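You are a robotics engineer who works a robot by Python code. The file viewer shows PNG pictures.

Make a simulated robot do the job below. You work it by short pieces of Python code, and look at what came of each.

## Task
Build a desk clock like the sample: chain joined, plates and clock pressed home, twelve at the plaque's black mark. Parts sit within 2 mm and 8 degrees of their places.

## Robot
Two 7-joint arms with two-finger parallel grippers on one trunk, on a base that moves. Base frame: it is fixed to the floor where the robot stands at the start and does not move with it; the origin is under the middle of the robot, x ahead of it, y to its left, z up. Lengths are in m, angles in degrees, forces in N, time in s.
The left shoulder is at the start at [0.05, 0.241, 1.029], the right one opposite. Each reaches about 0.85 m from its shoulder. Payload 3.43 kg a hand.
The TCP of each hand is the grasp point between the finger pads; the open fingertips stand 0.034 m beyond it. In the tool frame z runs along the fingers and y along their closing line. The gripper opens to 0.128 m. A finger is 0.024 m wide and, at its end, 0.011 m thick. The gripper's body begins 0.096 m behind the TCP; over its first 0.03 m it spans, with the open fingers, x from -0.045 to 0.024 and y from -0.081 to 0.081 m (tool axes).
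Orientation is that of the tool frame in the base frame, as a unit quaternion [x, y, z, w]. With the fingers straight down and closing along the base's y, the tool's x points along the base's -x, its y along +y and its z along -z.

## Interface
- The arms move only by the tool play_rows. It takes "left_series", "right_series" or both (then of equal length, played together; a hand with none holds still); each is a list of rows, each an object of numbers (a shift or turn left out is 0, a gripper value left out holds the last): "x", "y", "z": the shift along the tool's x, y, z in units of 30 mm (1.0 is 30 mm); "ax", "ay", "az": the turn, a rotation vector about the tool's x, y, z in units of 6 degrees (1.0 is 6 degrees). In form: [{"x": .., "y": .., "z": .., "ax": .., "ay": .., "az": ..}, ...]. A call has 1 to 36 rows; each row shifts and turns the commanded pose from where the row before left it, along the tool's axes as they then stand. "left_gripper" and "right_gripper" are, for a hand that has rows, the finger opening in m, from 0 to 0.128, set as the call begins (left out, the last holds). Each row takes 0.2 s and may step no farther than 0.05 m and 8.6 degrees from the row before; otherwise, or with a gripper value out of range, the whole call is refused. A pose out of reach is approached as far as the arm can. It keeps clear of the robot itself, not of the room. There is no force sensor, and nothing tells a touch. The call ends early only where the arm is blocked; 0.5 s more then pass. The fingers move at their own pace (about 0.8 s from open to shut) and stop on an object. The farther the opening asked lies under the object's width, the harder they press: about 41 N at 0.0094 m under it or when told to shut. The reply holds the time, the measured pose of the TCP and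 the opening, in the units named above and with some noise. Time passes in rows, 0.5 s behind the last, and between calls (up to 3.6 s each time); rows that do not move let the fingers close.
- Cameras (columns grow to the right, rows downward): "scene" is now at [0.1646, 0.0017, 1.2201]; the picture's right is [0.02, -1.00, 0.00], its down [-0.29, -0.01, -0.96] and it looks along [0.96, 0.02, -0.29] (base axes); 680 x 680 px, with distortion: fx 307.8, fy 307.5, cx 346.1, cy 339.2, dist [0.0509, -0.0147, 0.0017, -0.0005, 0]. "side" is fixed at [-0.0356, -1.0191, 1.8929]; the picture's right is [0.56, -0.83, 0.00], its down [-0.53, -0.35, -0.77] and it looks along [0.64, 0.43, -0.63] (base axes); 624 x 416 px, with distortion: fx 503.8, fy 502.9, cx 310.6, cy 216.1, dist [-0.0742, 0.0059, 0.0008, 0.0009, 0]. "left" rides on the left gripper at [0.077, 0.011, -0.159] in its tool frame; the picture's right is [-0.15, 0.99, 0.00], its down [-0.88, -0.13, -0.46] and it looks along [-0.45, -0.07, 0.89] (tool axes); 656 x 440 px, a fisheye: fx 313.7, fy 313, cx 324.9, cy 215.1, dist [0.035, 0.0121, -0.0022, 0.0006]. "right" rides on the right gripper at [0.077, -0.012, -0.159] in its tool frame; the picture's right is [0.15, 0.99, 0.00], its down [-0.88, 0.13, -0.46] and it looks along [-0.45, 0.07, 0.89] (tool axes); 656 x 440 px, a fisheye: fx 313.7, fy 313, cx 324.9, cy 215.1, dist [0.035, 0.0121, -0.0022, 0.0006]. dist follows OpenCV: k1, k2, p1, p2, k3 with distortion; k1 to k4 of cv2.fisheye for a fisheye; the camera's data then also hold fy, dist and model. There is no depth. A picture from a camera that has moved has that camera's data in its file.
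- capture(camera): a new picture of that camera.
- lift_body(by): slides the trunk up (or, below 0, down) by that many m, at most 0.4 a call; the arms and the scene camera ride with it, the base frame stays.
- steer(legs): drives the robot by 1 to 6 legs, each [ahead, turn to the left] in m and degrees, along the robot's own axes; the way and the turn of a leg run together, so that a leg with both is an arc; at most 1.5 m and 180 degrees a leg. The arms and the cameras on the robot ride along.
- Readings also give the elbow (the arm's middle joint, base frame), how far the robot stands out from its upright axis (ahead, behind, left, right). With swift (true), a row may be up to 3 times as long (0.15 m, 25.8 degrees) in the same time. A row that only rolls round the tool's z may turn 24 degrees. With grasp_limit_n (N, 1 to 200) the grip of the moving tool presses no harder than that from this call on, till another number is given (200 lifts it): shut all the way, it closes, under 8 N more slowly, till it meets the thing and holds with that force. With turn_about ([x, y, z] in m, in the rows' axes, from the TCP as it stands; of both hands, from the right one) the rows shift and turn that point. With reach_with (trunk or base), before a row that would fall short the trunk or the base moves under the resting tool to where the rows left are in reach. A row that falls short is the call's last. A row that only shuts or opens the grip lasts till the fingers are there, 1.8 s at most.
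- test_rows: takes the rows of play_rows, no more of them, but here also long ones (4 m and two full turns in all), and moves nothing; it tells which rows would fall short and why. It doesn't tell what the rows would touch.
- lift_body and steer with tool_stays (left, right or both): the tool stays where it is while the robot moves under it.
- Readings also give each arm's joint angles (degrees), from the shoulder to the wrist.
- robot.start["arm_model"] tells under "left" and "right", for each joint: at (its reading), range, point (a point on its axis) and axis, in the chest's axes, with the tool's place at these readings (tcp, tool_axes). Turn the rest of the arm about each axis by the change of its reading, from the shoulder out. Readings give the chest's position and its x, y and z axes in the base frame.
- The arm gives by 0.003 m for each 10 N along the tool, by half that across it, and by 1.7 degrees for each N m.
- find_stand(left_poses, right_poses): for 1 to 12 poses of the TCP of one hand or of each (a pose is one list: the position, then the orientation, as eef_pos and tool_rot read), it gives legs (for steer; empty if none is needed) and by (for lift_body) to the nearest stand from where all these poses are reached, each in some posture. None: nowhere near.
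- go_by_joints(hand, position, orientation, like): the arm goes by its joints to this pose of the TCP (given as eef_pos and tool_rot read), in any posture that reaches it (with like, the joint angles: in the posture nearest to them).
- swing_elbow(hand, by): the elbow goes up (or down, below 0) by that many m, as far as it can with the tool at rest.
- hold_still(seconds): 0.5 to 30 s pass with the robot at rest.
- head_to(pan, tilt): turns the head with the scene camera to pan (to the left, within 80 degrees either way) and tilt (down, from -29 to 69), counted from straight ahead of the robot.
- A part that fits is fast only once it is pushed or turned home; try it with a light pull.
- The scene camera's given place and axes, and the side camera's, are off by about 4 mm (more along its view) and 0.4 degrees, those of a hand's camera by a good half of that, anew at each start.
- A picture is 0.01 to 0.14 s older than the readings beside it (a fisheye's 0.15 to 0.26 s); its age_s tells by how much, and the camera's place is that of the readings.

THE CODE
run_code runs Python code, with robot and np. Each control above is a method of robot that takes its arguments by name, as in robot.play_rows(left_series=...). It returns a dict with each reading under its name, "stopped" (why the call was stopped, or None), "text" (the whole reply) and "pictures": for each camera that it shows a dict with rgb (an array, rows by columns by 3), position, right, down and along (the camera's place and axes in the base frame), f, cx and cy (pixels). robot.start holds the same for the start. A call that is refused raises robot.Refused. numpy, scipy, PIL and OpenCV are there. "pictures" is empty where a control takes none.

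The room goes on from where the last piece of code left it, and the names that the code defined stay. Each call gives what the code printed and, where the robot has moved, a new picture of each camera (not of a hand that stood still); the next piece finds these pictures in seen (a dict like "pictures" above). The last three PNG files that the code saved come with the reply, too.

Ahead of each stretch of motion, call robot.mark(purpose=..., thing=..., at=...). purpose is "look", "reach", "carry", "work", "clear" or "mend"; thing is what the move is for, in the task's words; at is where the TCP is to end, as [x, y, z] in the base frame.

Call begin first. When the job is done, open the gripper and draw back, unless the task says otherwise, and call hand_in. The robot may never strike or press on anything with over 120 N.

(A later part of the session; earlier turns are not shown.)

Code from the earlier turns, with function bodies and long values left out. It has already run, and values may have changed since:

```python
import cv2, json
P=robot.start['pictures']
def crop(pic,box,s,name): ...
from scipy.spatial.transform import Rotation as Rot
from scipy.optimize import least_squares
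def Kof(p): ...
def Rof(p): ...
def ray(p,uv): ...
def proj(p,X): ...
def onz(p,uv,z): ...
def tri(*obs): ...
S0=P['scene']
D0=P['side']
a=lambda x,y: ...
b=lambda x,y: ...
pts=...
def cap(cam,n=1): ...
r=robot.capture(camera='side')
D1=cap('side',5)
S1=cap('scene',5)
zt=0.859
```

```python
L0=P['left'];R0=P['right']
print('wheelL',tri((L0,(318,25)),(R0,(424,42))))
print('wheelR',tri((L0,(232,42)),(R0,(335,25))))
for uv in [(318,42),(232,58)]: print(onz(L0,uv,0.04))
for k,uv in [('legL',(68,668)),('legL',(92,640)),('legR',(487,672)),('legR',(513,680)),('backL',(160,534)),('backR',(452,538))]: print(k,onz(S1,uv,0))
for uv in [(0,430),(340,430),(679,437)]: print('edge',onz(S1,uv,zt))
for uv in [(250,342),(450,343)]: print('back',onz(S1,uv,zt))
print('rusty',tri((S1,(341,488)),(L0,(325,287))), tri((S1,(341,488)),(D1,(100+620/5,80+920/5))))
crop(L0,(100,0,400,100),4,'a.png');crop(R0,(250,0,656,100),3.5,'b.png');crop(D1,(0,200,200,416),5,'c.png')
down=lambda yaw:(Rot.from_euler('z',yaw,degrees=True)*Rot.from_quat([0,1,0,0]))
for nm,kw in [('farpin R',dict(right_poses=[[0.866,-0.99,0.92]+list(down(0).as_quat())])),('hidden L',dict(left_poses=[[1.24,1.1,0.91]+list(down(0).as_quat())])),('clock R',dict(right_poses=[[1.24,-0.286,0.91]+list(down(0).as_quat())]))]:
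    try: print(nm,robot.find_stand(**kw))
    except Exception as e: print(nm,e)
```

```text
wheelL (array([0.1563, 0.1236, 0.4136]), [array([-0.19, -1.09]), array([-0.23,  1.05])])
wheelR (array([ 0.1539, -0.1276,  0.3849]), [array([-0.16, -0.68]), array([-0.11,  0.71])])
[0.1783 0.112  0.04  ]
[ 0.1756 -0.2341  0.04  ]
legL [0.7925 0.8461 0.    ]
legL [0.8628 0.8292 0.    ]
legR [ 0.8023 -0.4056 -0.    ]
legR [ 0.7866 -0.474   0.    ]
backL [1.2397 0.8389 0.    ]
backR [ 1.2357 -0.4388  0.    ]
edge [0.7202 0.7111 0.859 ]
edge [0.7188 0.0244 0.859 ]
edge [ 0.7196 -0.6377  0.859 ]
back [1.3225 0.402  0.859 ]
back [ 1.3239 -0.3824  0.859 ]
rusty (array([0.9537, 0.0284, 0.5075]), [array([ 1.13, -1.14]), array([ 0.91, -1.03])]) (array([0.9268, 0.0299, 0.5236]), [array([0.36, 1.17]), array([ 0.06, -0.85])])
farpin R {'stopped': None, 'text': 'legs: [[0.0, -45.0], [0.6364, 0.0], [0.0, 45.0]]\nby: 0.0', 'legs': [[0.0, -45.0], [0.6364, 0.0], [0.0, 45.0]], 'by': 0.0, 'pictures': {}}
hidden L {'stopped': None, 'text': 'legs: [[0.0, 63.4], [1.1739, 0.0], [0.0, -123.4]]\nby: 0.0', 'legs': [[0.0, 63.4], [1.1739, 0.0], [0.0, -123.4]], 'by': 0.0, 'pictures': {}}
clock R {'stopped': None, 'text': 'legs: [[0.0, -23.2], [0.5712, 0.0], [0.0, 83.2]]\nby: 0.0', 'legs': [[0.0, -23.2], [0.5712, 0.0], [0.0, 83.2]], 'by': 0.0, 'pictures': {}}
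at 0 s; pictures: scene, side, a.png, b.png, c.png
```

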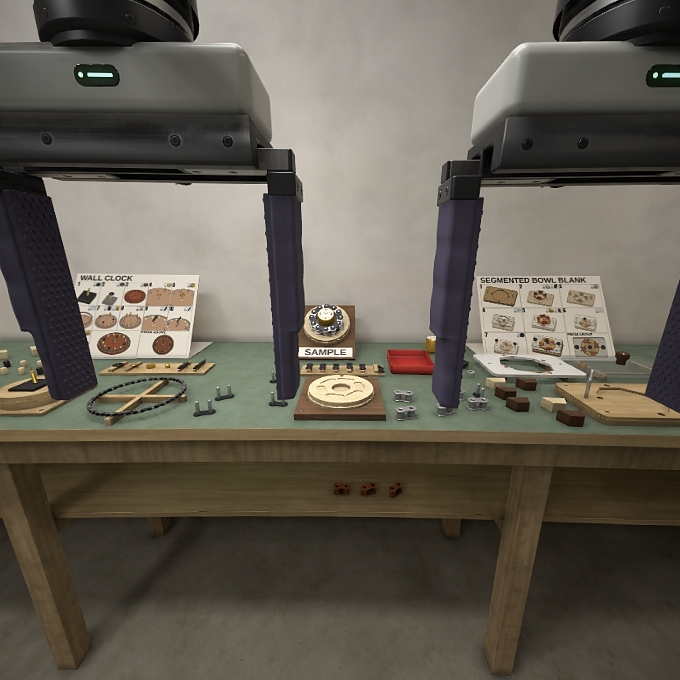

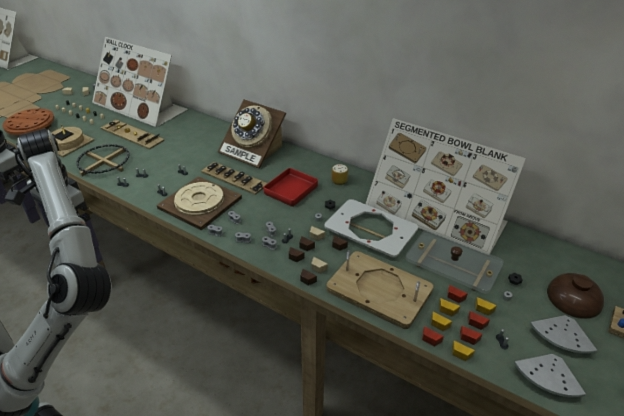

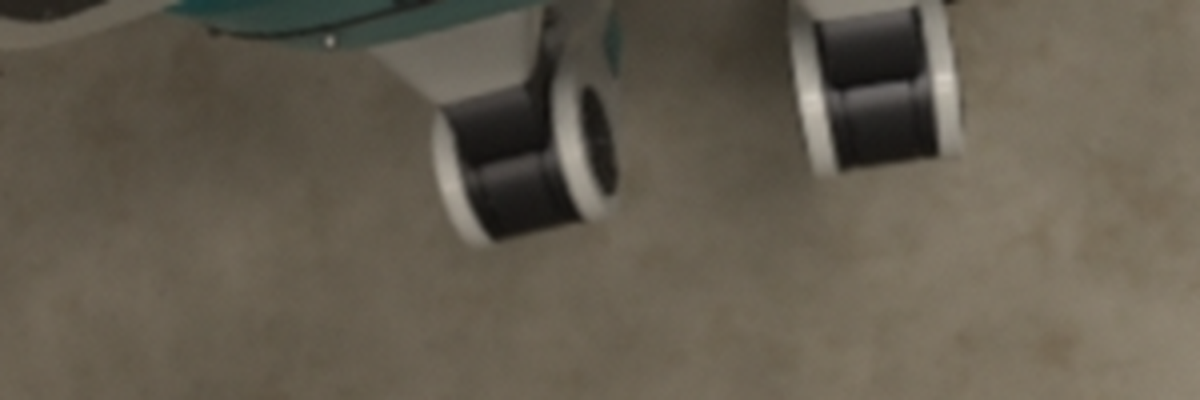

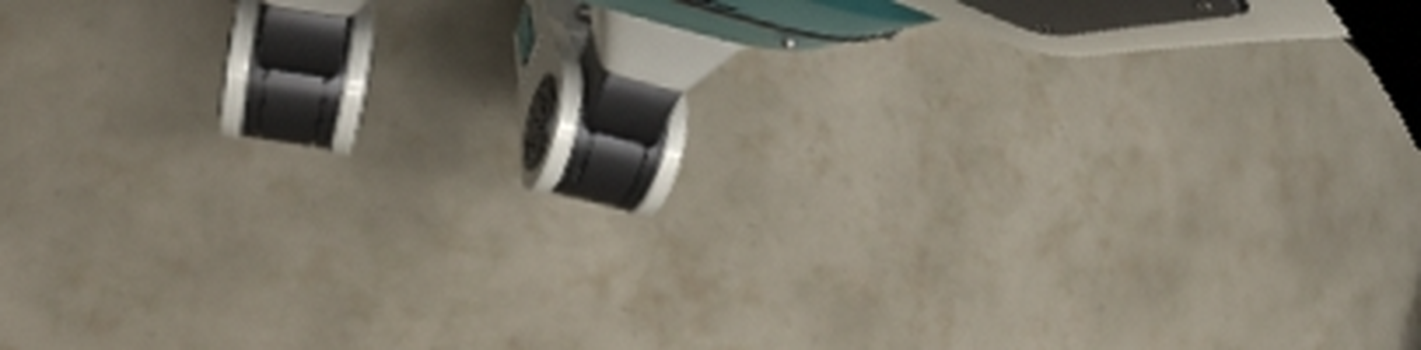

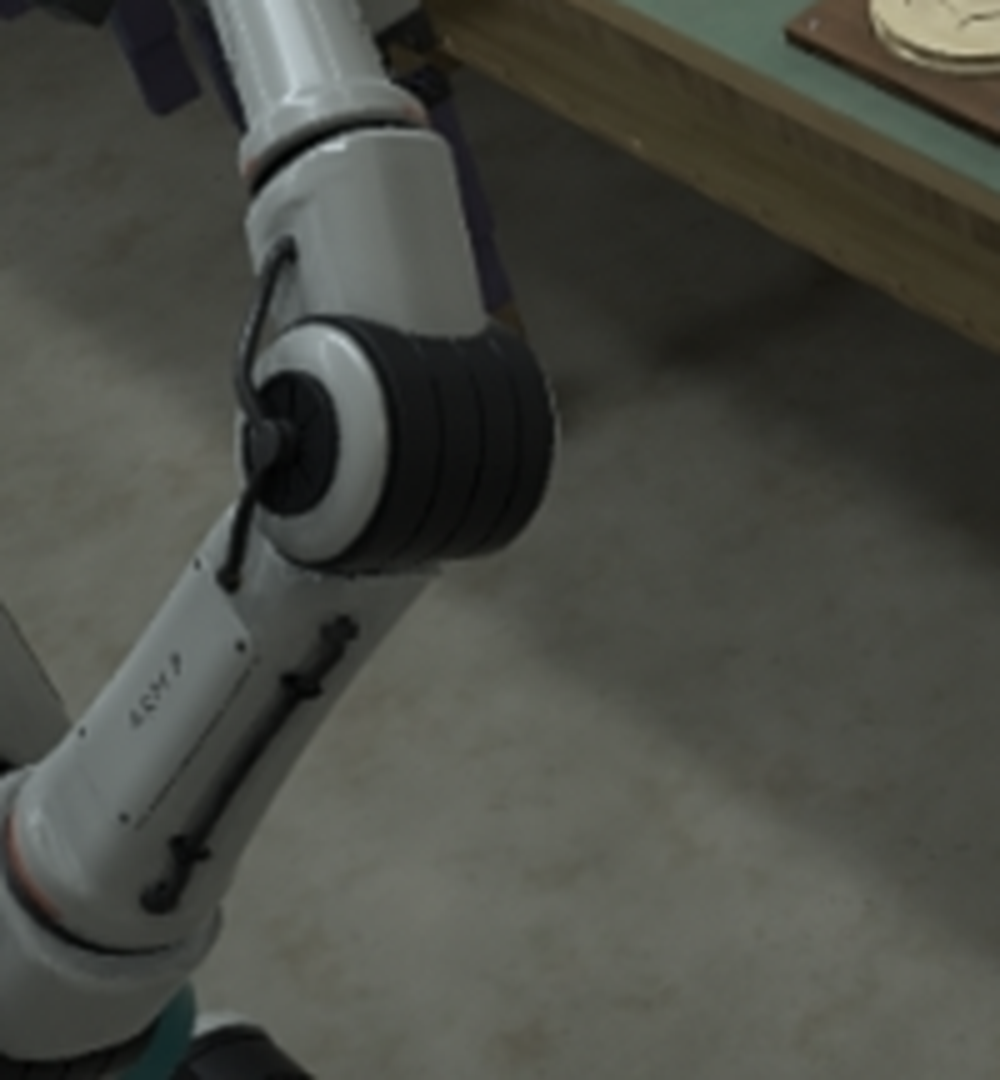

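```python
AM=robot.start['arm_model']
def fk(hand,q,full=False):
    m=AM[hand]; R=np.eye(3); t=np.zeros(3); pts=[];axs=[]
    for i in range(7):
        p=np.array(m['point'][i]); ax=np.array(m['axis'][i]); ax/=np.linalg.norm(ax)
        pts.append(R@p+t); axs.append(R@ax)
        Ri=Rot.from_rotvec(ax*np.radians(q[i]-m['at'][i])).as_matrix()
        t=R@(p-Ri@p)+t; R=R@Ri
    X=R@np.array(m['tcp'])+t; Rt=R@np.array(m['tool_axes']).T
    return (X,Rt,np.array(pts),np.array(axs)) if full else (X,Rt)
def ik(hand,X,Rt,q0):
    rg=np.array(AM[hand]['range']); q0=np.clip(np.array(q0,float),rg[:,0]+.5,rg[:,1]-.5)
    def f(q):
        x,r=fk(hand,q); return np.r_[(x-X)*1000,Rot.from_matrix(r@Rt.T).as_rotvec()*300,(q-q0)*0.002]
    s=least_squares(f,q0,bounds=(rg[:,0],rg[:,1])); return s.x,np.linalg.norm(s.fun[:6])
def tochest(X,R,base,zc):
    Rb=Rot.from_euler('z',base[2],degrees=True).as_matrix()
    return Rb.T@(np.array(X)-[base[0],base[1],zc]),Rb.T@R
Dn=lambda yaw:down(yaw).as_matrix()
for zc in (1.03,1.13,1.2):
    print('zc',zc)
    for hand,X,yaw in [('left',(0.858,0.03,0.93),-30),('left',(0.858,0.03,1.0),-30),('left',(0.786,0.335,0.9),0),('left',(1.035,0.13,0.91),0),('left',(1.035,-0.03,0.91),0),('right',(0.858,0.03,0.93),-45),('right',(0.775,-0.117,0.9),-75),('right',(1.03,-0.08,0.91),0),('right',(0.883,-0.315,0.9),-30)]:
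        x,r=tochest(X,Dn(yaw),(0.48,0.03,0),zc); q,e=ik(hand,x,r,AM[hand]['at']); print(hand,X,yaw,np.round(q),round(e,1),np.round(fk(hand,q,True)[2][3]+[.48,.03,zc],2))
for i in range(4):
    p=robot.capture(camera='left')['pictures']['left']; print(p['position'],p['along'],p['right'])
```

```text
zc 1.03
left (0.858, 0.03, 0.93) -30 [119.  14. -97.  98. 118. -86.  52.] 0.0 [0.8  0.32 1.18]
left (0.858, 0.03, 1.0) -30 [125.  13. -93.  91. 124. -94.  49.] 0.0 [0.78 0.32 1.2 ]
left (0.786, 0.335, 0.9) 0 [ 128.   77. -106.  132.  110.  -99.   56.] 0.0 [0.6  0.57 1.08]
left (1.035, 0.13, 0.91) 0 [ 112.   15. -108.   65.  114.  -89.   46.] 0.0 [0.81 0.33 1.14]
left (1.035, -0.03, 0.91) 0 [ 108.  -16. -108.   30.  119.  -94.   45.] 0.0 [0.81 0.17 1.12]
right (0.858, 0.03, 0.93) -45 [ 131.   11. -110.   98.  -51.   76.  -60.] 0.0 [ 0.77 -0.25  1.23]
right (0.775, -0.117, 0.9) -75 [ 141.   40. -119.  132.  -56.   72.  -28.] 0.0 [ 0.7  -0.4   1.22]
right (1.03, -0.08, 0.91) 0 [ 113.   17. -108.   67.  -66.   89. -134.] 0.0 [ 0.81 -0.29  1.14]
right (0.883, -0.315, 0.9) -30 [ 125.   68. -112.  110.  -75.   96. -110.] 0.0 [ 0.64 -0.49  1.1 ]
zc 1.13
left (0.858, 0.03, 0.93) -30 [ 110.   13. -104.  104.  107.  -76.   56.] 0.0 [0.82 0.32 1.23]
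left (0.858, 0.03, 1.0) -30 [117.  14. -99. 101. 115. -83.  53.] 0.0 [0.81 0.32 1.26]
left (0.786, 0.335, 0.9) 0 [ 117.   79. -117.  136.   93.  -86.   56.] 0.0 [0.6  0.57 1.16]
left (1.035, 0.13, 0.91) 0 [ 104.   16. -112.   69.  109.  -79.   49.] 0.0 [0.83 0.34 1.2 ]
left (1.035, -0.03, 0.91) 0 [ 100.  -13. -112.   39.  115.  -83.   49.] 0.0 [0.82 0.18 1.17]
right (0.858, 0.03, 0.93) -45 [ 119.   10. -114.  104.  -64.   68.  -52.] 0.0 [ 0.8  -0.25  1.27]
right (0.775, -0.117, 0.9) -75 [ 115.   42. -114.  137.  -82.   72.  -15.] 0.0 [ 0.75 -0.4   1.23]
right (1.03, -0.08, 0.91) 0 [ 105.   18. -112.   72.  -71.   79. -131.] 0.0 [ 0.82 -0.29  1.2 ]
right (0.883, -0.315, 0.9) -30 [ 116.   70. -119.  114.  -84.   82. -109.] 0.0 [ 0.65 -0.5   1.17]
zc 1.2
left (0.858, 0.03, 0.93) -30 [ 103.   11. -110.  104.   99.  -71.   59.] 0.0 [0.83 0.31 1.26]
left (0.858, 0.03, 1.0) -30 [ 110.   13. -104.  104.  107.  -76.   56.] 0.0 [0.82 0.32 1.3 ]
left (0.786, 0.335, 0.9) 0 [ 108.   77. -125.  135.   81.  -75.   58.] 0.0 [0.62 0.57 1.22]
left (1.035, 0.13, 0.91) 0 [  98.   15. -114.   68.  106.  -72.   49.] 0.0 [0.83 0.33 1.23]
left (1.035, -0.03, 0.91) 0 [  93.  -14. -114.   38.  112.  -77.   49.] 0.0 [0.83 0.18 1.21]
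right (0.858, 0.03, 0.93) -45 [ 108.    9. -115.  104.  -77.   65.  -48.] 0.0 [ 0.83 -0.24  1.29]
right (0.775, -0.117, 0.9) -75 [  96.   42. -111.  135.  -99.   75.  -12.] 0.0 [ 0.77 -0.41  1.22]
right (1.03, -0.08, 0.91) 0 [  98.   17. -115.   71.  -75.   72. -130.] 0.0 [ 0.83 -0.29  1.23]
right (0.883, -0.315, 0.9) -30 [ 108.   68. -123.  112.  -90.   72. -108.] 0.0 [ 0.66 -0.49  1.23]
[0.2759 0.1275 1.3217] [ 0.4507 -0.069  -0.89  ] [ 0.1467  0.9892 -0.0024]
[0.2759 0.1275 1.3217] [ 0.4507 -0.069  -0.89  ] [ 0.1467  0.9892 -0.0024]
[0.2759 0.1275 1.3217] [ 0.4507 -0.069  -0.89  ] [ 0.1467  0.9892 -0.0024]
[0.2759 0.1275 1.3217] [ 0.4507 -0.069  -0.89  ] [ 0.1467  0.9892 -0.0024]
at 0 s; pictures: none, as the robot has not moved
```

```python
from scipy.spatial.transform import Slerp
from scipy.interpolate import PchipInterpolator
ST={'r':robot.start}; LOG=[]
def pose_of(r,h): return np.array(r[h+'_eef_pos'],float),Rot.from_quat(r[h+'_tool_rot']).as_matrix()
CMD={h:pose_of(robot.start,h) for h in('left','right')}
def yaw_of(R): return np.degrees(np.arctan2(-R[1,0],-R[0,0]))
def upd(r,sync=False):
    ST['r']=r; LOG.append({k:v for k,v in r.items() if k!='pictures'})
    if sync:
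        for h in CMD: CMD[h]=pose_of(r,h)
    return r
def show(r=None,hs=('left','right')):
    r=r or ST['r']
    print('t',r['t'],'stopped',r['stopped'],'base',r.get('robot x, y, heading'),'chest',r.get('chest position'),'out',r.get('stands out'))
    for h in hs:
        p,R=pose_of(r,h); print(h,p,'yaw %.2f'%yaw_of(R),'err mm',np.round((p-CMD[h][0])*1000,1),'deg',np.round(np.degrees(Rot.from_matrix(R@CMD[h][1].T).as_rotvec()),2),'grip',r[h+'_grip_width'],r[h+'_joint angles'])
def rows_from(start,poses):
    p,R=start; rows=[]
    for q,Q in poses:
        d=R.T@(q-p)/0.03; w=np.degrees(Rot.from_matrix(R.T@Q).as_rotvec())/6
        rows.append(dict(x=float(d[0]),y=float(d[1]),z=float(d[2]),ax=float(w[0]),ay=float(w[1]),az=float(w[2]))); p,R=q,Q
    return rows
def dense(start,wps,rad=0.03):
    # polyline with rounded corners; orientation by slerp along each leg
    Ps=[start[0]]+[np.array(w[0],float) for w in wps]; Rs=[start[1]]+[w[1] for w in wps]
    n=len(Ps); N=200
    u=np.linspace(0,n-1,N*(n-1)+1); X=np.array([np.interp(u,range(n),np.array(Ps)[:,k]) for k in range(3)]).T
    for i in range(1,n-1):
        l0=np.linalg.norm(Ps[i]-Ps[i-1]);l1=np.linalg.norm(Ps[i+1]-Ps[i])
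        if min(l0,l1)<1e-6: continue
        rr=min(rad,.45*l0,.45*l1); u0=i-rr/l0;u1=i+rr/l1
        A=Ps[i]+(Ps[i-1]-Ps[i])*rr/l0;B=Ps[i]+(Ps[i+1]-Ps[i])*rr/l1
        m=(u>=u0)&(u<=u1); s=np.where(u[m]<i,.5*(u[m]-u0)/(i-u0),.5+.5*(u[m]-i)/(u1-i))[:,None]
        X[m]=(1-s)**2*A+2*s*(1-s)*Ps[i]+s*s*B
    return X,Slerp(range(n),Rot.from_matrix(Rs))(u)
def plan(start,wps,v=0.042,w=7.6,rad=0.03,n=None,ease=True):
    X,Q=dense(start,wps,rad)
    dl=np.linalg.norm(np.diff(X,axis=0),axis=1); da=np.degrees((Q[:-1].inv()*Q[1:]).magnitude())
    c=np.r_[0,np.cumsum(np.maximum(dl/v,da/w))]; T=c[-1]
    if T<1e-9: return [(X[-1],Q[-1].as_matrix())]*(n or 1)
    def prof(k):
        s=np.ones(k)
        if ease and k>=3: s[0]=.55;s[-1]=.4
        if ease and k>=6: s[1]=.9;s[-2]=.8
        return s
    k=1
    while prof(k).sum()<T: k+=1
    if n: k=max(k,n)
    s=np.cumsum(prof(k)); s=s/s[-1]*T
    idx=np.interp(s,c+np.arange(len(c))*1e-12,np.arange(len(c)))
    sl=Slerp(np.arange(len(c)),Q)
    out=[(np.array([np.interp(i,np.arange(len(c)),X[:,j]) for j in range(3)]),sl([i])[0].as_matrix()) for i in idx]
    out[-1]=(X[-1],Q[-1].as_matrix())
    return out
def play(left=None,right=None,gl=None,gr=None,test=False,**kw):
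    ps={'left':left,'right':right}; ps={h:list(v) for h,v in ps.items() if v is not None}
    n=max(len(v) for v in ps.values())
    for h in ps: ps[h]+= [ps[h][-1]]*(n-len(ps[h]))
    if test:
        r=robot.test_rows(**{h+'_series':rows_from(CMD[h],ps[h][:36]) for h in ps}); print(n,'rows:',r['text']); return r
    for i0 in range(0,n,36):
        a={h+'_series':rows_from(CMD[h],ps[h][i0:i0+36]) for h in ps}
        if gl is not None: a['left_gripper']=float(gl)
        if gr is not None: a['right_gripper']=float(gr)
        r=upd(robot.play_rows(**a,**kw))
        for h in ps: CMD[h]=ps[h][i0:i0+36][-1]
        if r['stopped']:
            print('STOPPED',r['text']); 
            for h in ps: CMD[h]=pose_of(r,h)
            break
    return r
robot.mark(purpose='reach',thing='stray pin link of the chain',at=[0.866,-0.992,0.91])
r=upd(robot.lift_body(by=0.10,tool_stays='both')); print(r['text'])
pl=plan(CMD['left'],[((0.38,0.27,1.10),Dn(0))],n=6); pr=plan(CMD['right'],[((0.33,-0.29,1.10),Dn(-30))],n=6)
play(pl,pr,test=True)
r=play(pl,pr,gl=0.05,gr=0.05); show(); print(r['text']); print(r['pictures'].keys())
```

```text
t: 2.0
left_eef_pos: [0.3542, 0.1153, 1.1607]
left_tool_rot: [-0.001, 1.0, -0.001, -0.001]
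left_grip_width: 0.1281
left_joint angles: [135.6, 31.4, -95.1, 99.3, 131.8, -101.8, 70.7]
left_elbow: [0.2458, 0.3866, 1.3229]
right_eef_pos: [0.3504, -0.1265, 1.1579]
right_tool_rot: [0.001, 1.0, -0.001, 0.0]
right_grip_width: 0.1281
right_joint angles: [135.9, 33.6, -95.4, 101.3, -48.3, 101.9, -109.5]
right_elbow: [0.2403, -0.3978, 1.3175]
trunk travel left (down, up): [-0.3, 0.101]
robot x, y, heading: [-0.0004, 0.004, 0.1]
stands out: [0.399, 0.28, 0.446, 0.457]
chest position: [-0.0005, 0.0006, 1.1275]
chest axes: [[1.0, 0.0, -0.0001], [0.0, 1.0, 0.0], [0.0001, 0.0, 1.0]]
head pan, tilt: [1.1, 16.7]
6 rows: every row is in reach
t 3.7 stopped None base [-0.0004, 0.004, 0.1] chest [-0.0007, 0.0002, 1.1281] out [0.427, 0.28, 0.556, 0.579]
left [0.3788 0.2722 1.1012] yaw 0.00 err mm [-1.2  2.2  1.2] deg [ 0.11  0.11 -0.  ] grip 0.0501 [129.8, 57.0, -99.4, 108.2, 118.4, -106.1, 53.5]
right [ 0.3285 -0.2905  1.1011] yaw -30.02 err mm [-1.5 -0.5  1.1] deg [ 0.2   0.3  -0.02] grip 0.0499 [138.7, 64.8, -104.2, 117.0, -57.4, 107.2, -95.2]
t: 3.7
left_eef_pos: [0.3788, 0.2722, 1.1012]
left_tool_rot: [0.0, 1.0, 0.001, -0.001]
left_grip_width: 0.0501
left_joint angles: [129.8, 57.0, -99.4, 108.2, 118.4, -106.1, 53.5]
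left_elbow: [0.1938, 0.4889, 1.2465]
right_eef_pos: [0.3285, -0.2905, 1.1011]
right_tool_rot: [0.259, 0.966, 0.001, -0.003]
right_grip_width: 0.0499
right_joint angles: [138.7, 64.8, -104.2, 117.0, -57.4, 107.2, -95.2]
right_elbow: [0.1529, -0.5109, 1.2385]
left joints allow a turn about the tool's z of: [230.0, -130.0]
right joints allow a turn about the tool's z of: [280.0, -80.0]
trunk travel left (down, up): [-0.3, 0.101]
robot x, y, heading: [-0.0004, 0.004, 0.1]
stands out: [0.427, 0.28, 0.556, 0.579]
chest position: [-0.0007, 0.0002, 1.1281]
chest axes: [[1.0, 0.0, -0.0001], [0.0, 1.0, 0.0], [0.0001, 0.0, 1.0]]
head pan, tilt: [1.1, 16.7]
dict_keys([])
at 4 s; pictures: scene, right, left, side
```

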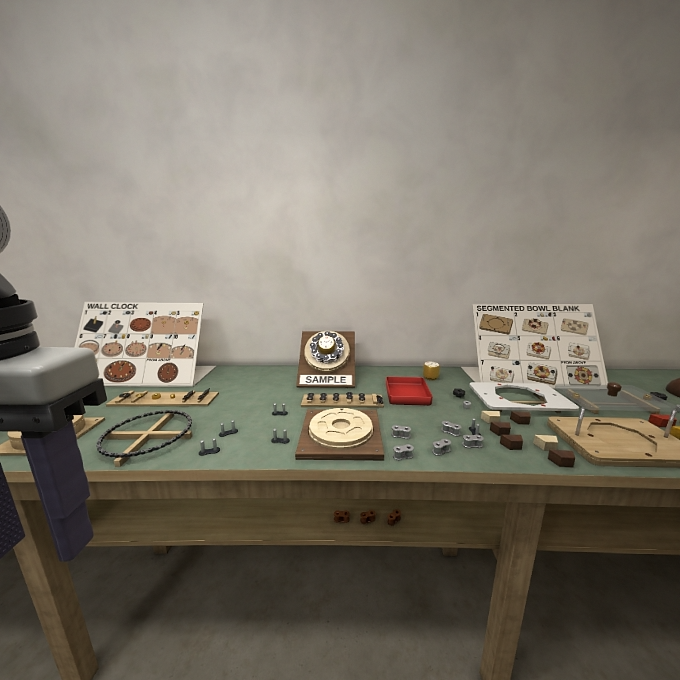

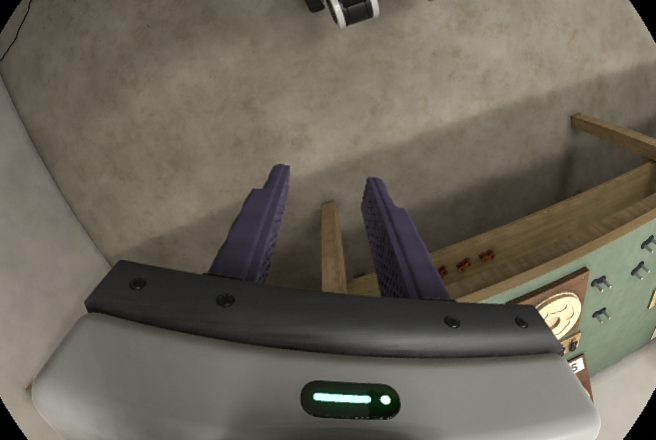

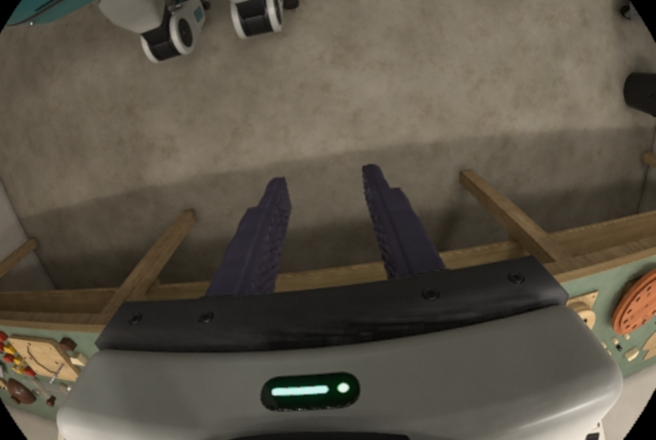

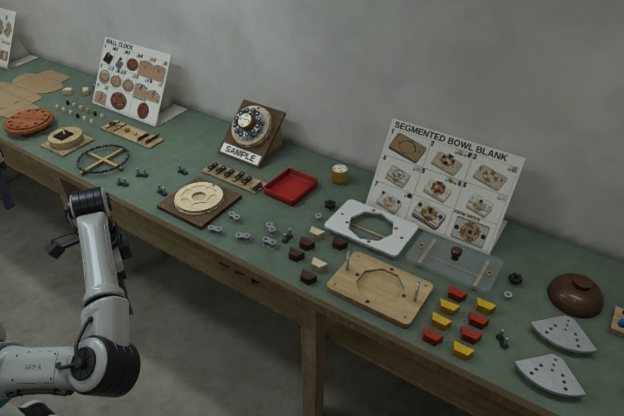

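```python
def rel(r,p,h):
    x,R=pose_of(r,h); return R.T@(p['position']-x), R.T@Rof(p)
for h in('left','right'):
    a0=rel(robot.start,P[h],h); a1=rel(ST['r'],seen[h],h); c=robot.capture(camera=h)['pictures'][h]; a2=rel(ST['r'],c,h)
    print(h,a0[0],a1[0],a2[0],np.degrees(Rot.from_matrix(a0[1].T@a1[1]).as_rotvec()),np.degrees(Rot.from_matrix(a0[1].T@a2[1]).as_rotvec()),seen[h]['position'],c['position'])
print(seen['scene']['position'])
S2=cap('scene',4); D2=cap('side',4)
crop(S2,(190,350,500,470),5,'a.png'); crop(D2,(460,300,540,370),12,'b.png'); crop(S2,(320,500,420,535),12,'c.png')
```

```text
left [ 0.0785  0.0119 -0.1604] [ 0.0768  0.0103 -0.1587] [ 0.0768  0.0103 -0.1587] [ 0.027  -0.0334 -0.0068] [ 0.027  -0.0334 -0.0068] [0.3023 0.2822 1.2601] [0.3023 0.2822 1.2601]
right [ 0.0778 -0.0123 -0.1609] [ 0.0767 -0.0112 -0.1599] [ 0.0767 -0.0112 -0.1599] [-0.0847 -0.0119  0.0183] [-0.0847 -0.0119  0.0183] [ 0.2573 -0.2624  1.2615] [ 0.2573 -0.2624  1.2615]
[0.1646 0.0017 1.3202]
at 4 s; pictures: a.png, b.png, c.png
```

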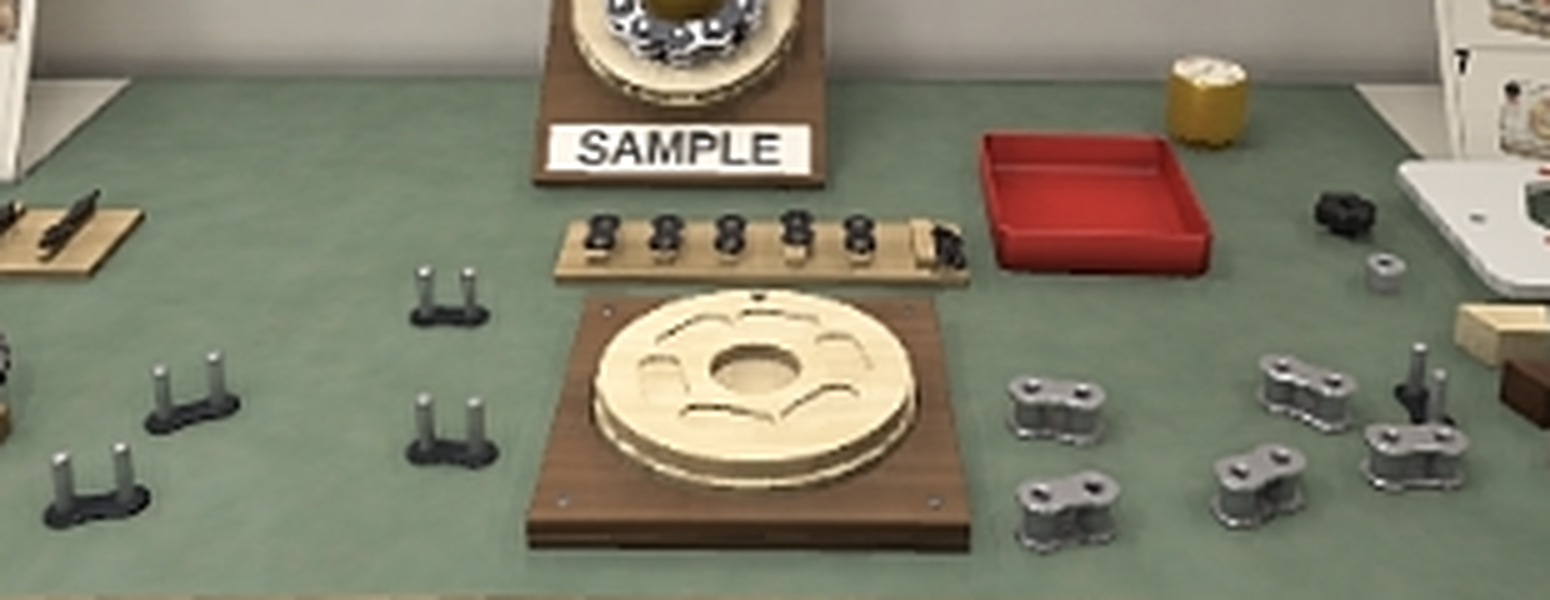

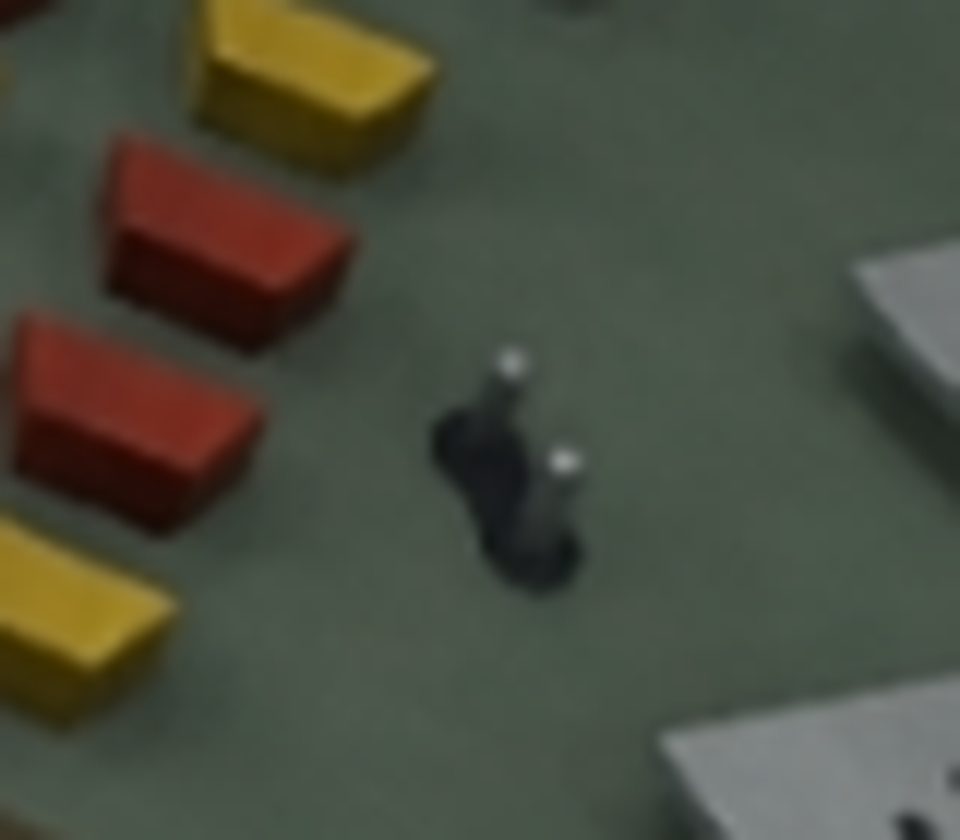

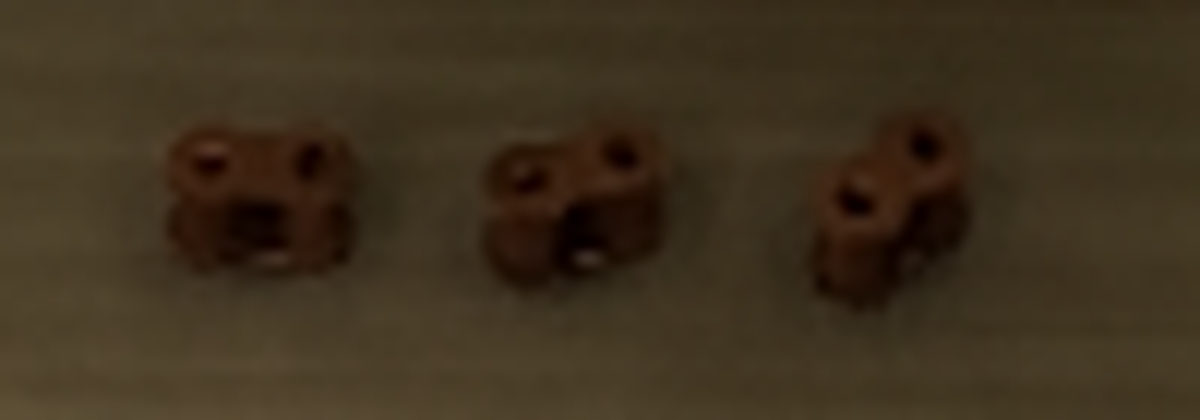

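```python
cp=lambda x0,y0,s:(lambda x,y:np.array([x0+(x+.5)/s-.5,y0+(y+.5)/s-.5]))
g=cp(460,300,12)
A=onz(D2,g(511,363),0.892);B=onz(D2,g(564,461),0.892);print(A,B,np.linalg.norm(A-B),np.degrees(np.arctan2(*(A-B)[1::-1])))
print(onz(D2,g(475,445),0.862),onz(D2,g(532,548),0.862))
robot.mark(purpose='reach',thing='stray pin link of the chain',at=[0.866,-0.992,0.91])
r=upd(robot.head_to(pan=0,tilt=42))
r=upd(robot.steer(legs=[[0,-57],[0.81,0]]),sync=True); print(r['text'])
```

```text
[ 0.8731 -0.9814  0.892 ] [ 0.8544 -0.9985  0.892 ] 0.025320800013629876 42.59440958318611
[ 0.8748 -0.9806  0.862 ] [ 0.8555 -0.9992  0.862 ]
t: 11.8
left_eef_pos: [0.872, -0.8371, 1.1]
left_tool_rot: [0.474, 0.881, 0.001, 0.001]
left_grip_width: 0.0501
left_joint angles: [129.8, 56.8, -99.3, 108.2, 118.4, -106.1, 53.6]
left_elbow: [0.9541, -0.5653, 1.2456]
right_eef_pos: [0.3767, -1.1038, 1.1007]
right_tool_rot: [0.685, 0.729, 0.0, -0.002]
right_grip_width: 0.0499
right_joint angles: [138.5, 64.6, -104.1, 117.1, -57.4, 107.2, -95.2]
right_elbow: [0.0939, -1.0811, 1.2393]
trunk travel left (down, up): [-0.3, 0.101]
robot x, y, heading: [0.4374, -0.6697, -56.7]
stands out: [0.426, 0.28, 0.555, 0.579]
chest position: [0.438, -0.6696, 1.1289]
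chest axes: [[0.5501, -0.8351, 0.0005], [0.8351, 0.5501, 0.0], [-0.0003, 0.0004, 1.0]]
head pan, tilt: [0.0, 42.0]
at 12 s; pictures: scene, right, left, side
```

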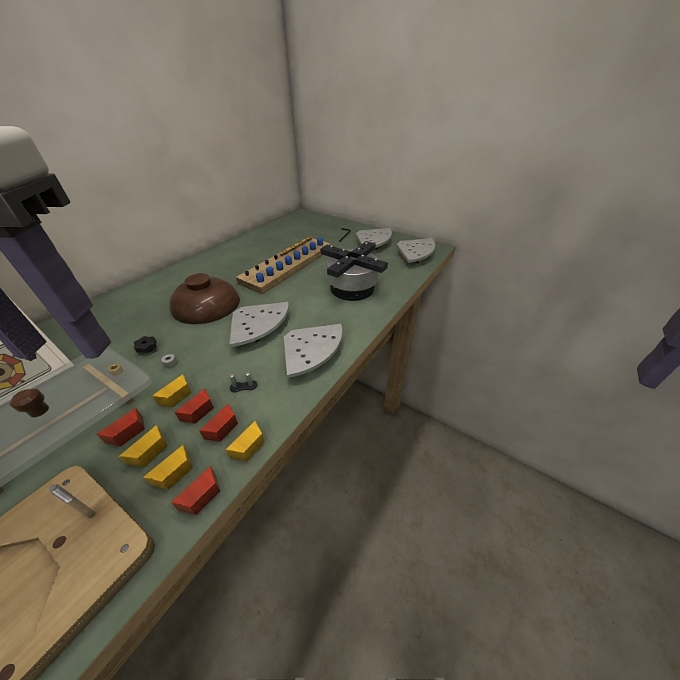

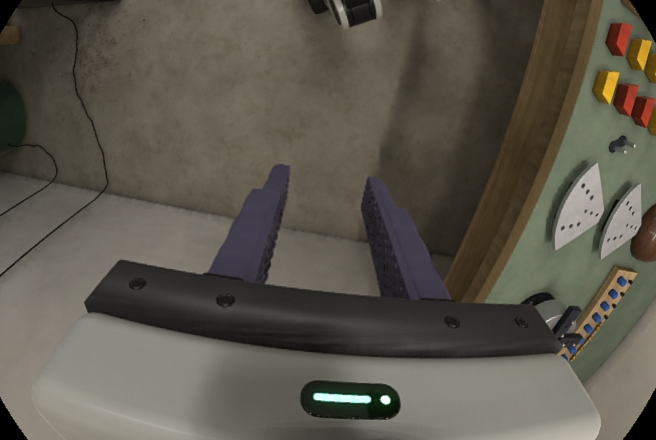

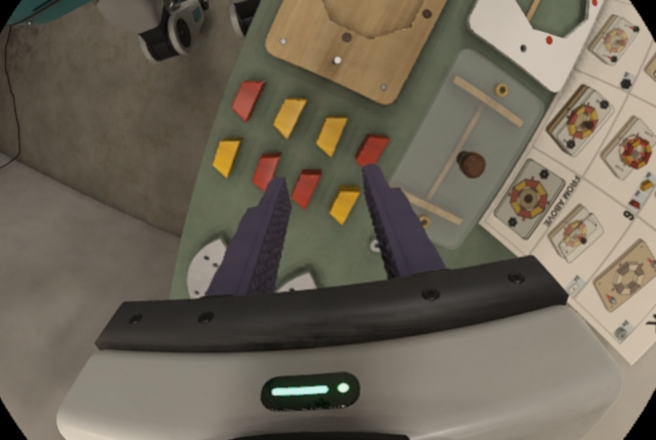

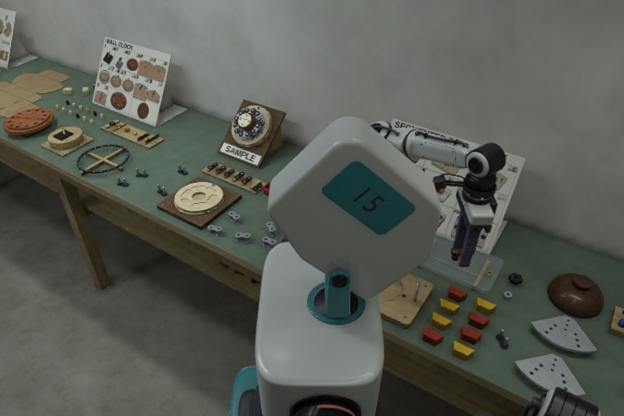

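```python
S3=cap('scene',4); crop(S3,(215,360,275,405),16,'a.png')
def snap(pic,uv,rad=3,thr=0.5):
    # centroid of a bright spot near uv
    a=pic['rgb'].astype(float).mean(2); x,y=int(round(uv[0])),int(round(uv[1])); w=a[y-rad:y+rad+1,x-rad:x+rad+1]
    w=np.clip(w-(w.min()+thr*(w.max()-w.min())),0,None); yy,xx=np.mgrid[y-rad:y+rad+1,x-rad:x+rad+1]
    return np.array([(w*xx).sum(),(w*yy).sum()])/w.sum()
u1=snap(S3,(233,376));u2=snap(S3,(248,374));print(u1,u2)
X1=tri((S3,u1),(D2,g(511,363)));X2=tri((S3,u2),(D2,g(564,461)));print(X1,X2,onz(S3,u1,.892),onz(S3,u2,.892))
c=(onz(S3,u1,.892)+onz(S3,u2,.892)+A+B)/4
pl=plan(CMD['left'],[((c[0],c[1],0.965),Dn(-47.4))]); play(pl,test=True)
r=play(pl,gl=0.055); show(hs=['left'])
L1=cap('left',4); crop(L1,(250,110,400,230),8,'b.png')
```

```text
[231.4647 375.723 ] [247.3118 374.1474]
(array([ 0.8749, -0.9812,  0.8878]), [array([-0.58, -0.68]), array([-0.25,  0.54])]) (array([ 0.8561, -0.9983,  0.8875]), [array([-0.65, -0.82]), array([-0.33,  0.63])]) [ 0.8692 -0.9787  0.892 ] [ 0.85   -0.9953  0.892 ]
7 rows: every row is in reach
t 13.7 stopped None base [0.4376, -0.67, -56.7] chest [0.4385, -0.67, 1.1298] out [0.547, 0.28, 0.472, 0.579]
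left [ 0.8623 -0.9885  0.967 ] yaw -47.65 err mm [ 0.6 -0.   2. ] deg [-0.05 -0.1  -0.25] grip 0.055 [110.5, 34.9, -106.0, 90.0, 106.6, -86.4, 61.1]
at 14 s; pictures: scene, left, side, a.png, b.png
```

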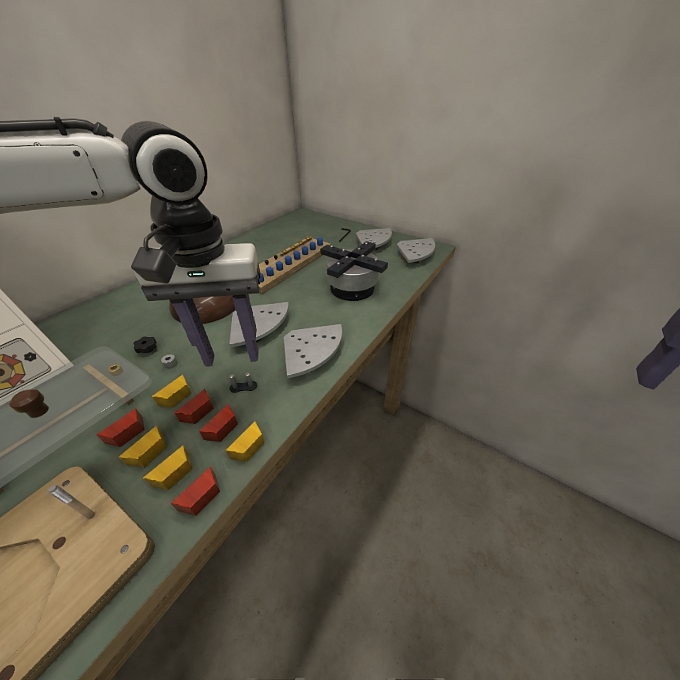

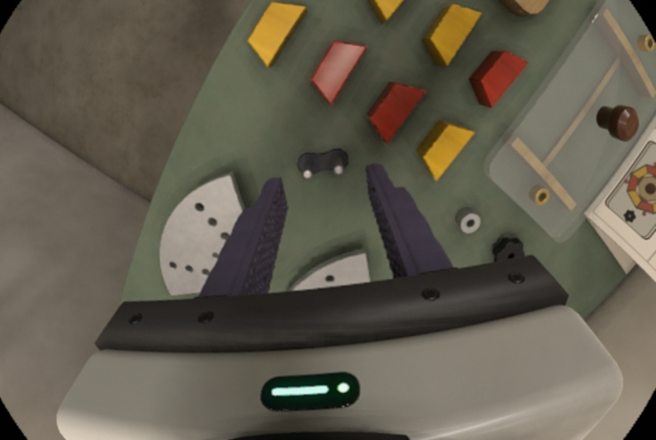

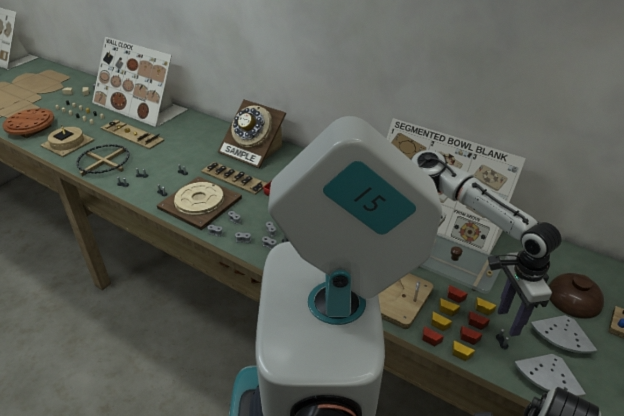

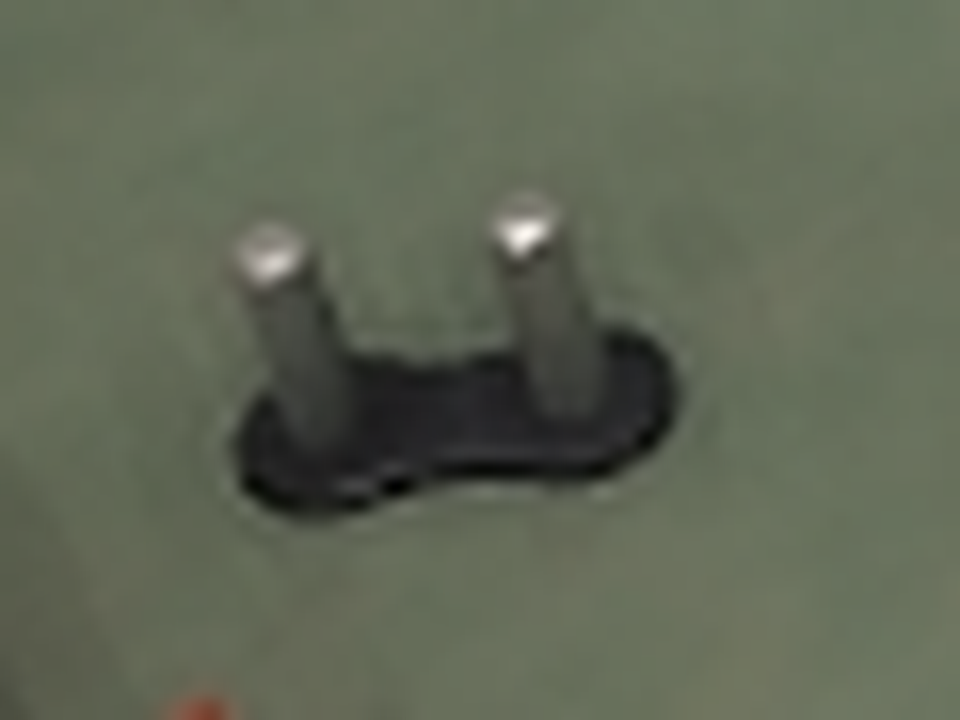

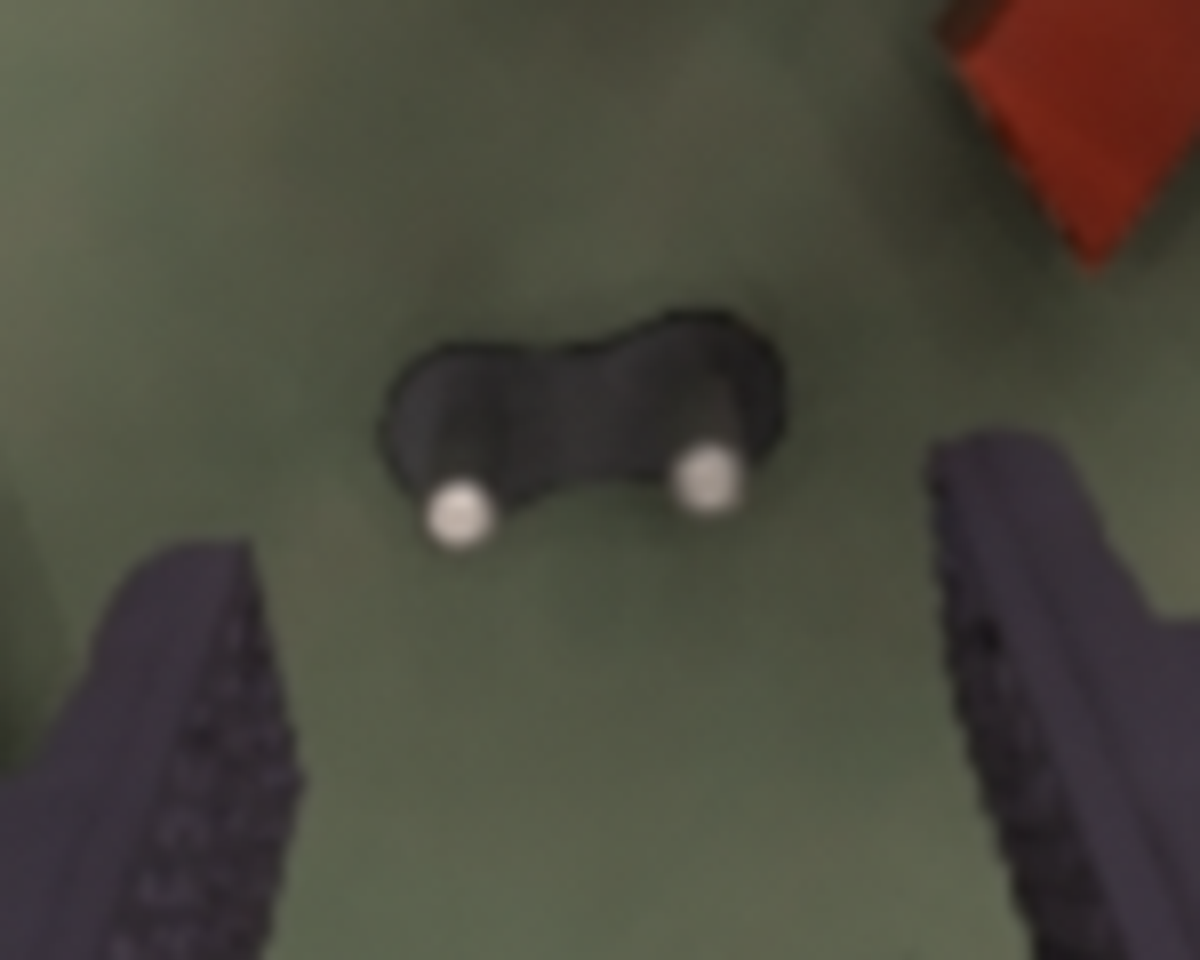

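```python
RELS={'left':[rel(robot.start,P['left'],'left'),rel(LOG[1],dict(position=np.array([0.3023,0.2822,1.2601]),right=P['left']['right'],down=P['left']['down'],along=P['left']['along']),'left'),rel(ST['r'],L1,'left')],'right':[rel(robot.start,P['right'],'right')]}
for x in RELS['left']: print(x[0])
print(RELS['left'][0][1].T, RELS['left'][2][1].T, RELS['right'][0][1].T)
NOM={'left':(np.array([0.0772,0.0112,-0.1593]),Rot.from_matrix([RELS['left'][0][1],RELS['left'][2][1]]).mean().as_matrix()),'right':(np.array([0.0772,-0.0117,-0.1596]),RELS['right'][0][1])}
def toolcam(pic,h):
    q=dict(pic); q['position']=NOM[h][0]; q['right'],q['down'],q['along']=NOM[h][1].T; return q
def tool_from(pic,h):
    R=Rof(pic)@NOM[h][1].T; return pic['position']-R@NOM[h][0],R
T=toolcam(L1,'left'); g=cp(250,110,8)
for uv in [(250,541),(928,445),(304,778)]: print('finger',onz(T,g(*uv),0.034))
print(tool_from(L1,'left'),CMD['left'][0])
v1=snap(L1,g(460,513),5,.45);v2=snap(L1,g(707,478),5,.45)
for z in(.885,.888,.891,.894):
    a1,a2=onz(L1,v1,z),onz(L1,v2,z); print(z,a1,a2,np.linalg.norm(a1-a2))
print(tri((L1,v1),(S3,u2)),tri((L1,v2),(S3,u1)))
g2=cp(460,300,12)
print(tri((L1,v1),(D2,g2(564,461))),tri((L1,v2),(D2,g2(511,363))))
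for uv in [(380,432),(788,385),(470,342),(700,309),(580,345),(590,480)]: print(onz(L1,g(*uv),0.861))
```

```text
[ 0.0785  0.0119 -0.1604]
[ 0.0768  0.0103 -0.1587]
[ 0.0765  0.0111 -0.1591]
[[-0.1467  0.9892  0.0001]
 [-0.8796 -0.1304 -0.4574]
 [-0.4525 -0.0672  0.8892]] [[-0.1466  0.9892 -0.0024]
 [-0.8812 -0.1317 -0.4541]
 [-0.4495 -0.0645  0.891 ]] [[ 0.1471  0.9891 -0.0025]
 [-0.8806  0.1299 -0.4558]
 [-0.4505  0.0692  0.8901]]
finger [ 0.0113 -0.0277  0.034 ]
finger [0.0114 0.0283 0.034 ]
finger [-0.0106 -0.0275  0.034 ]
(array([ 0.8627, -0.9888,  0.9667]), array([[-0.6737,  0.739 ,  0.0018],
       [ 0.739 ,  0.6737,  0.0015],
       [-0.0001,  0.0023, -1.    ]])) [ 0.8617 -0.9885  0.965 ]
0.885 [ 0.8549 -1.003   0.885 ] [ 0.8738 -0.9858  0.885 ] 0.025576781521555417
0.888 [ 0.8544 -1.002   0.888 ] [ 0.8731 -0.985   0.888 ] 0.025258398349087913
0.891 [ 0.854  -1.0011  0.891 ] [ 0.8724 -0.9843  0.891 ] 0.02494001517662056
0.894 [ 0.8535 -1.0001  0.894 ] [ 0.8718 -0.9835  0.894 ] 0.024621632004153064
(array([ 0.8552, -1.0007,  0.8858]), [array([ 1.84, -1.76]), array([ 1.  , -0.81])]) (array([ 0.8741, -0.9835,  0.8862]), [array([ 1.95, -1.59]), array([ 1.09, -0.71])])
(array([ 0.8531, -0.9993,  0.8941]), [array([ 0.15, -1.06]), array([ 0.36, -0.04])]) (array([ 0.8711, -0.9823,  0.8949]), [array([ 0.23, -1.27]), array([ 0.42, -0.03])])
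[ 0.8461 -1.0076  0.861 ]
[ 0.8804 -0.9781  0.861 ]
[ 0.8488 -0.9934  0.861 ]
[ 0.8675 -0.9764  0.861 ]
[ 0.859  -0.9871  0.861 ]
[ 0.8685 -0.9994  0.861 ]
at 14 s; pictures: none, as the robot has not moved
```

```python
def sync(h,pic): CMD[h]=tool_from(pic,h)
def hold(h,n=1): return [CMD[h]]*n
def mv(h,wps,g=None,v=0.042,w=7.6,rad=0.03,n=None,extra=0,test=False,**kw):
    p=plan(CMD[h],wps,v=v,w=w,rad=rad,n=n); p+= [p[-1]]*extra
    return play(**{h:p,('gl' if h=='left' else 'gr'):g},test=test,**kw)
def grip(h,g,**kw): return play(**{h:hold(h),('gl' if h=='left' else 'gr'):g},**kw)
sync('left',L1)
a1,a2=onz(L1,v1,.8868),onz(L1,v2,.8868); c=(a1+a2)/2; yw=np.degrees(np.arctan2(*(a2-a1)[1::-1]))-90; print(c,yw)
robot.mark(purpose='reach',thing='stray pin link of the chain',at=[c[0],c[1],0.906])
mv('left',[((c[0],c[1],0.94),Dn(yw)),((c[0],c[1],0.906),Dn(yw))],g=0.044,v=0.025); show(hs=['left'])
L2=cap('left',4); crop(L2,(270,140,380,230),10,'a.png'); print(tool_from(L2,'left')[0])
```

```text
[ 0.864  -0.9939  0.8868] -47.71170204961376
t 14.8 stopped None base [0.4376, -0.67, -56.7] chest [0.4396, -0.6703, 1.1281] out [0.552, 0.28, 0.47, 0.579]
left [ 0.8646 -0.9949  0.9056] yaw -47.65 err mm [ 0.6 -1.  -0.4] deg [-0.05 -0.1   0.07] grip 0.044 [105.4, 34.1, -109.5, 90.1, 102.8, -79.7, 61.6]
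[ 0.864  -0.9945  0.9056]
at 15 s; pictures: scene, left, side, a.png
```

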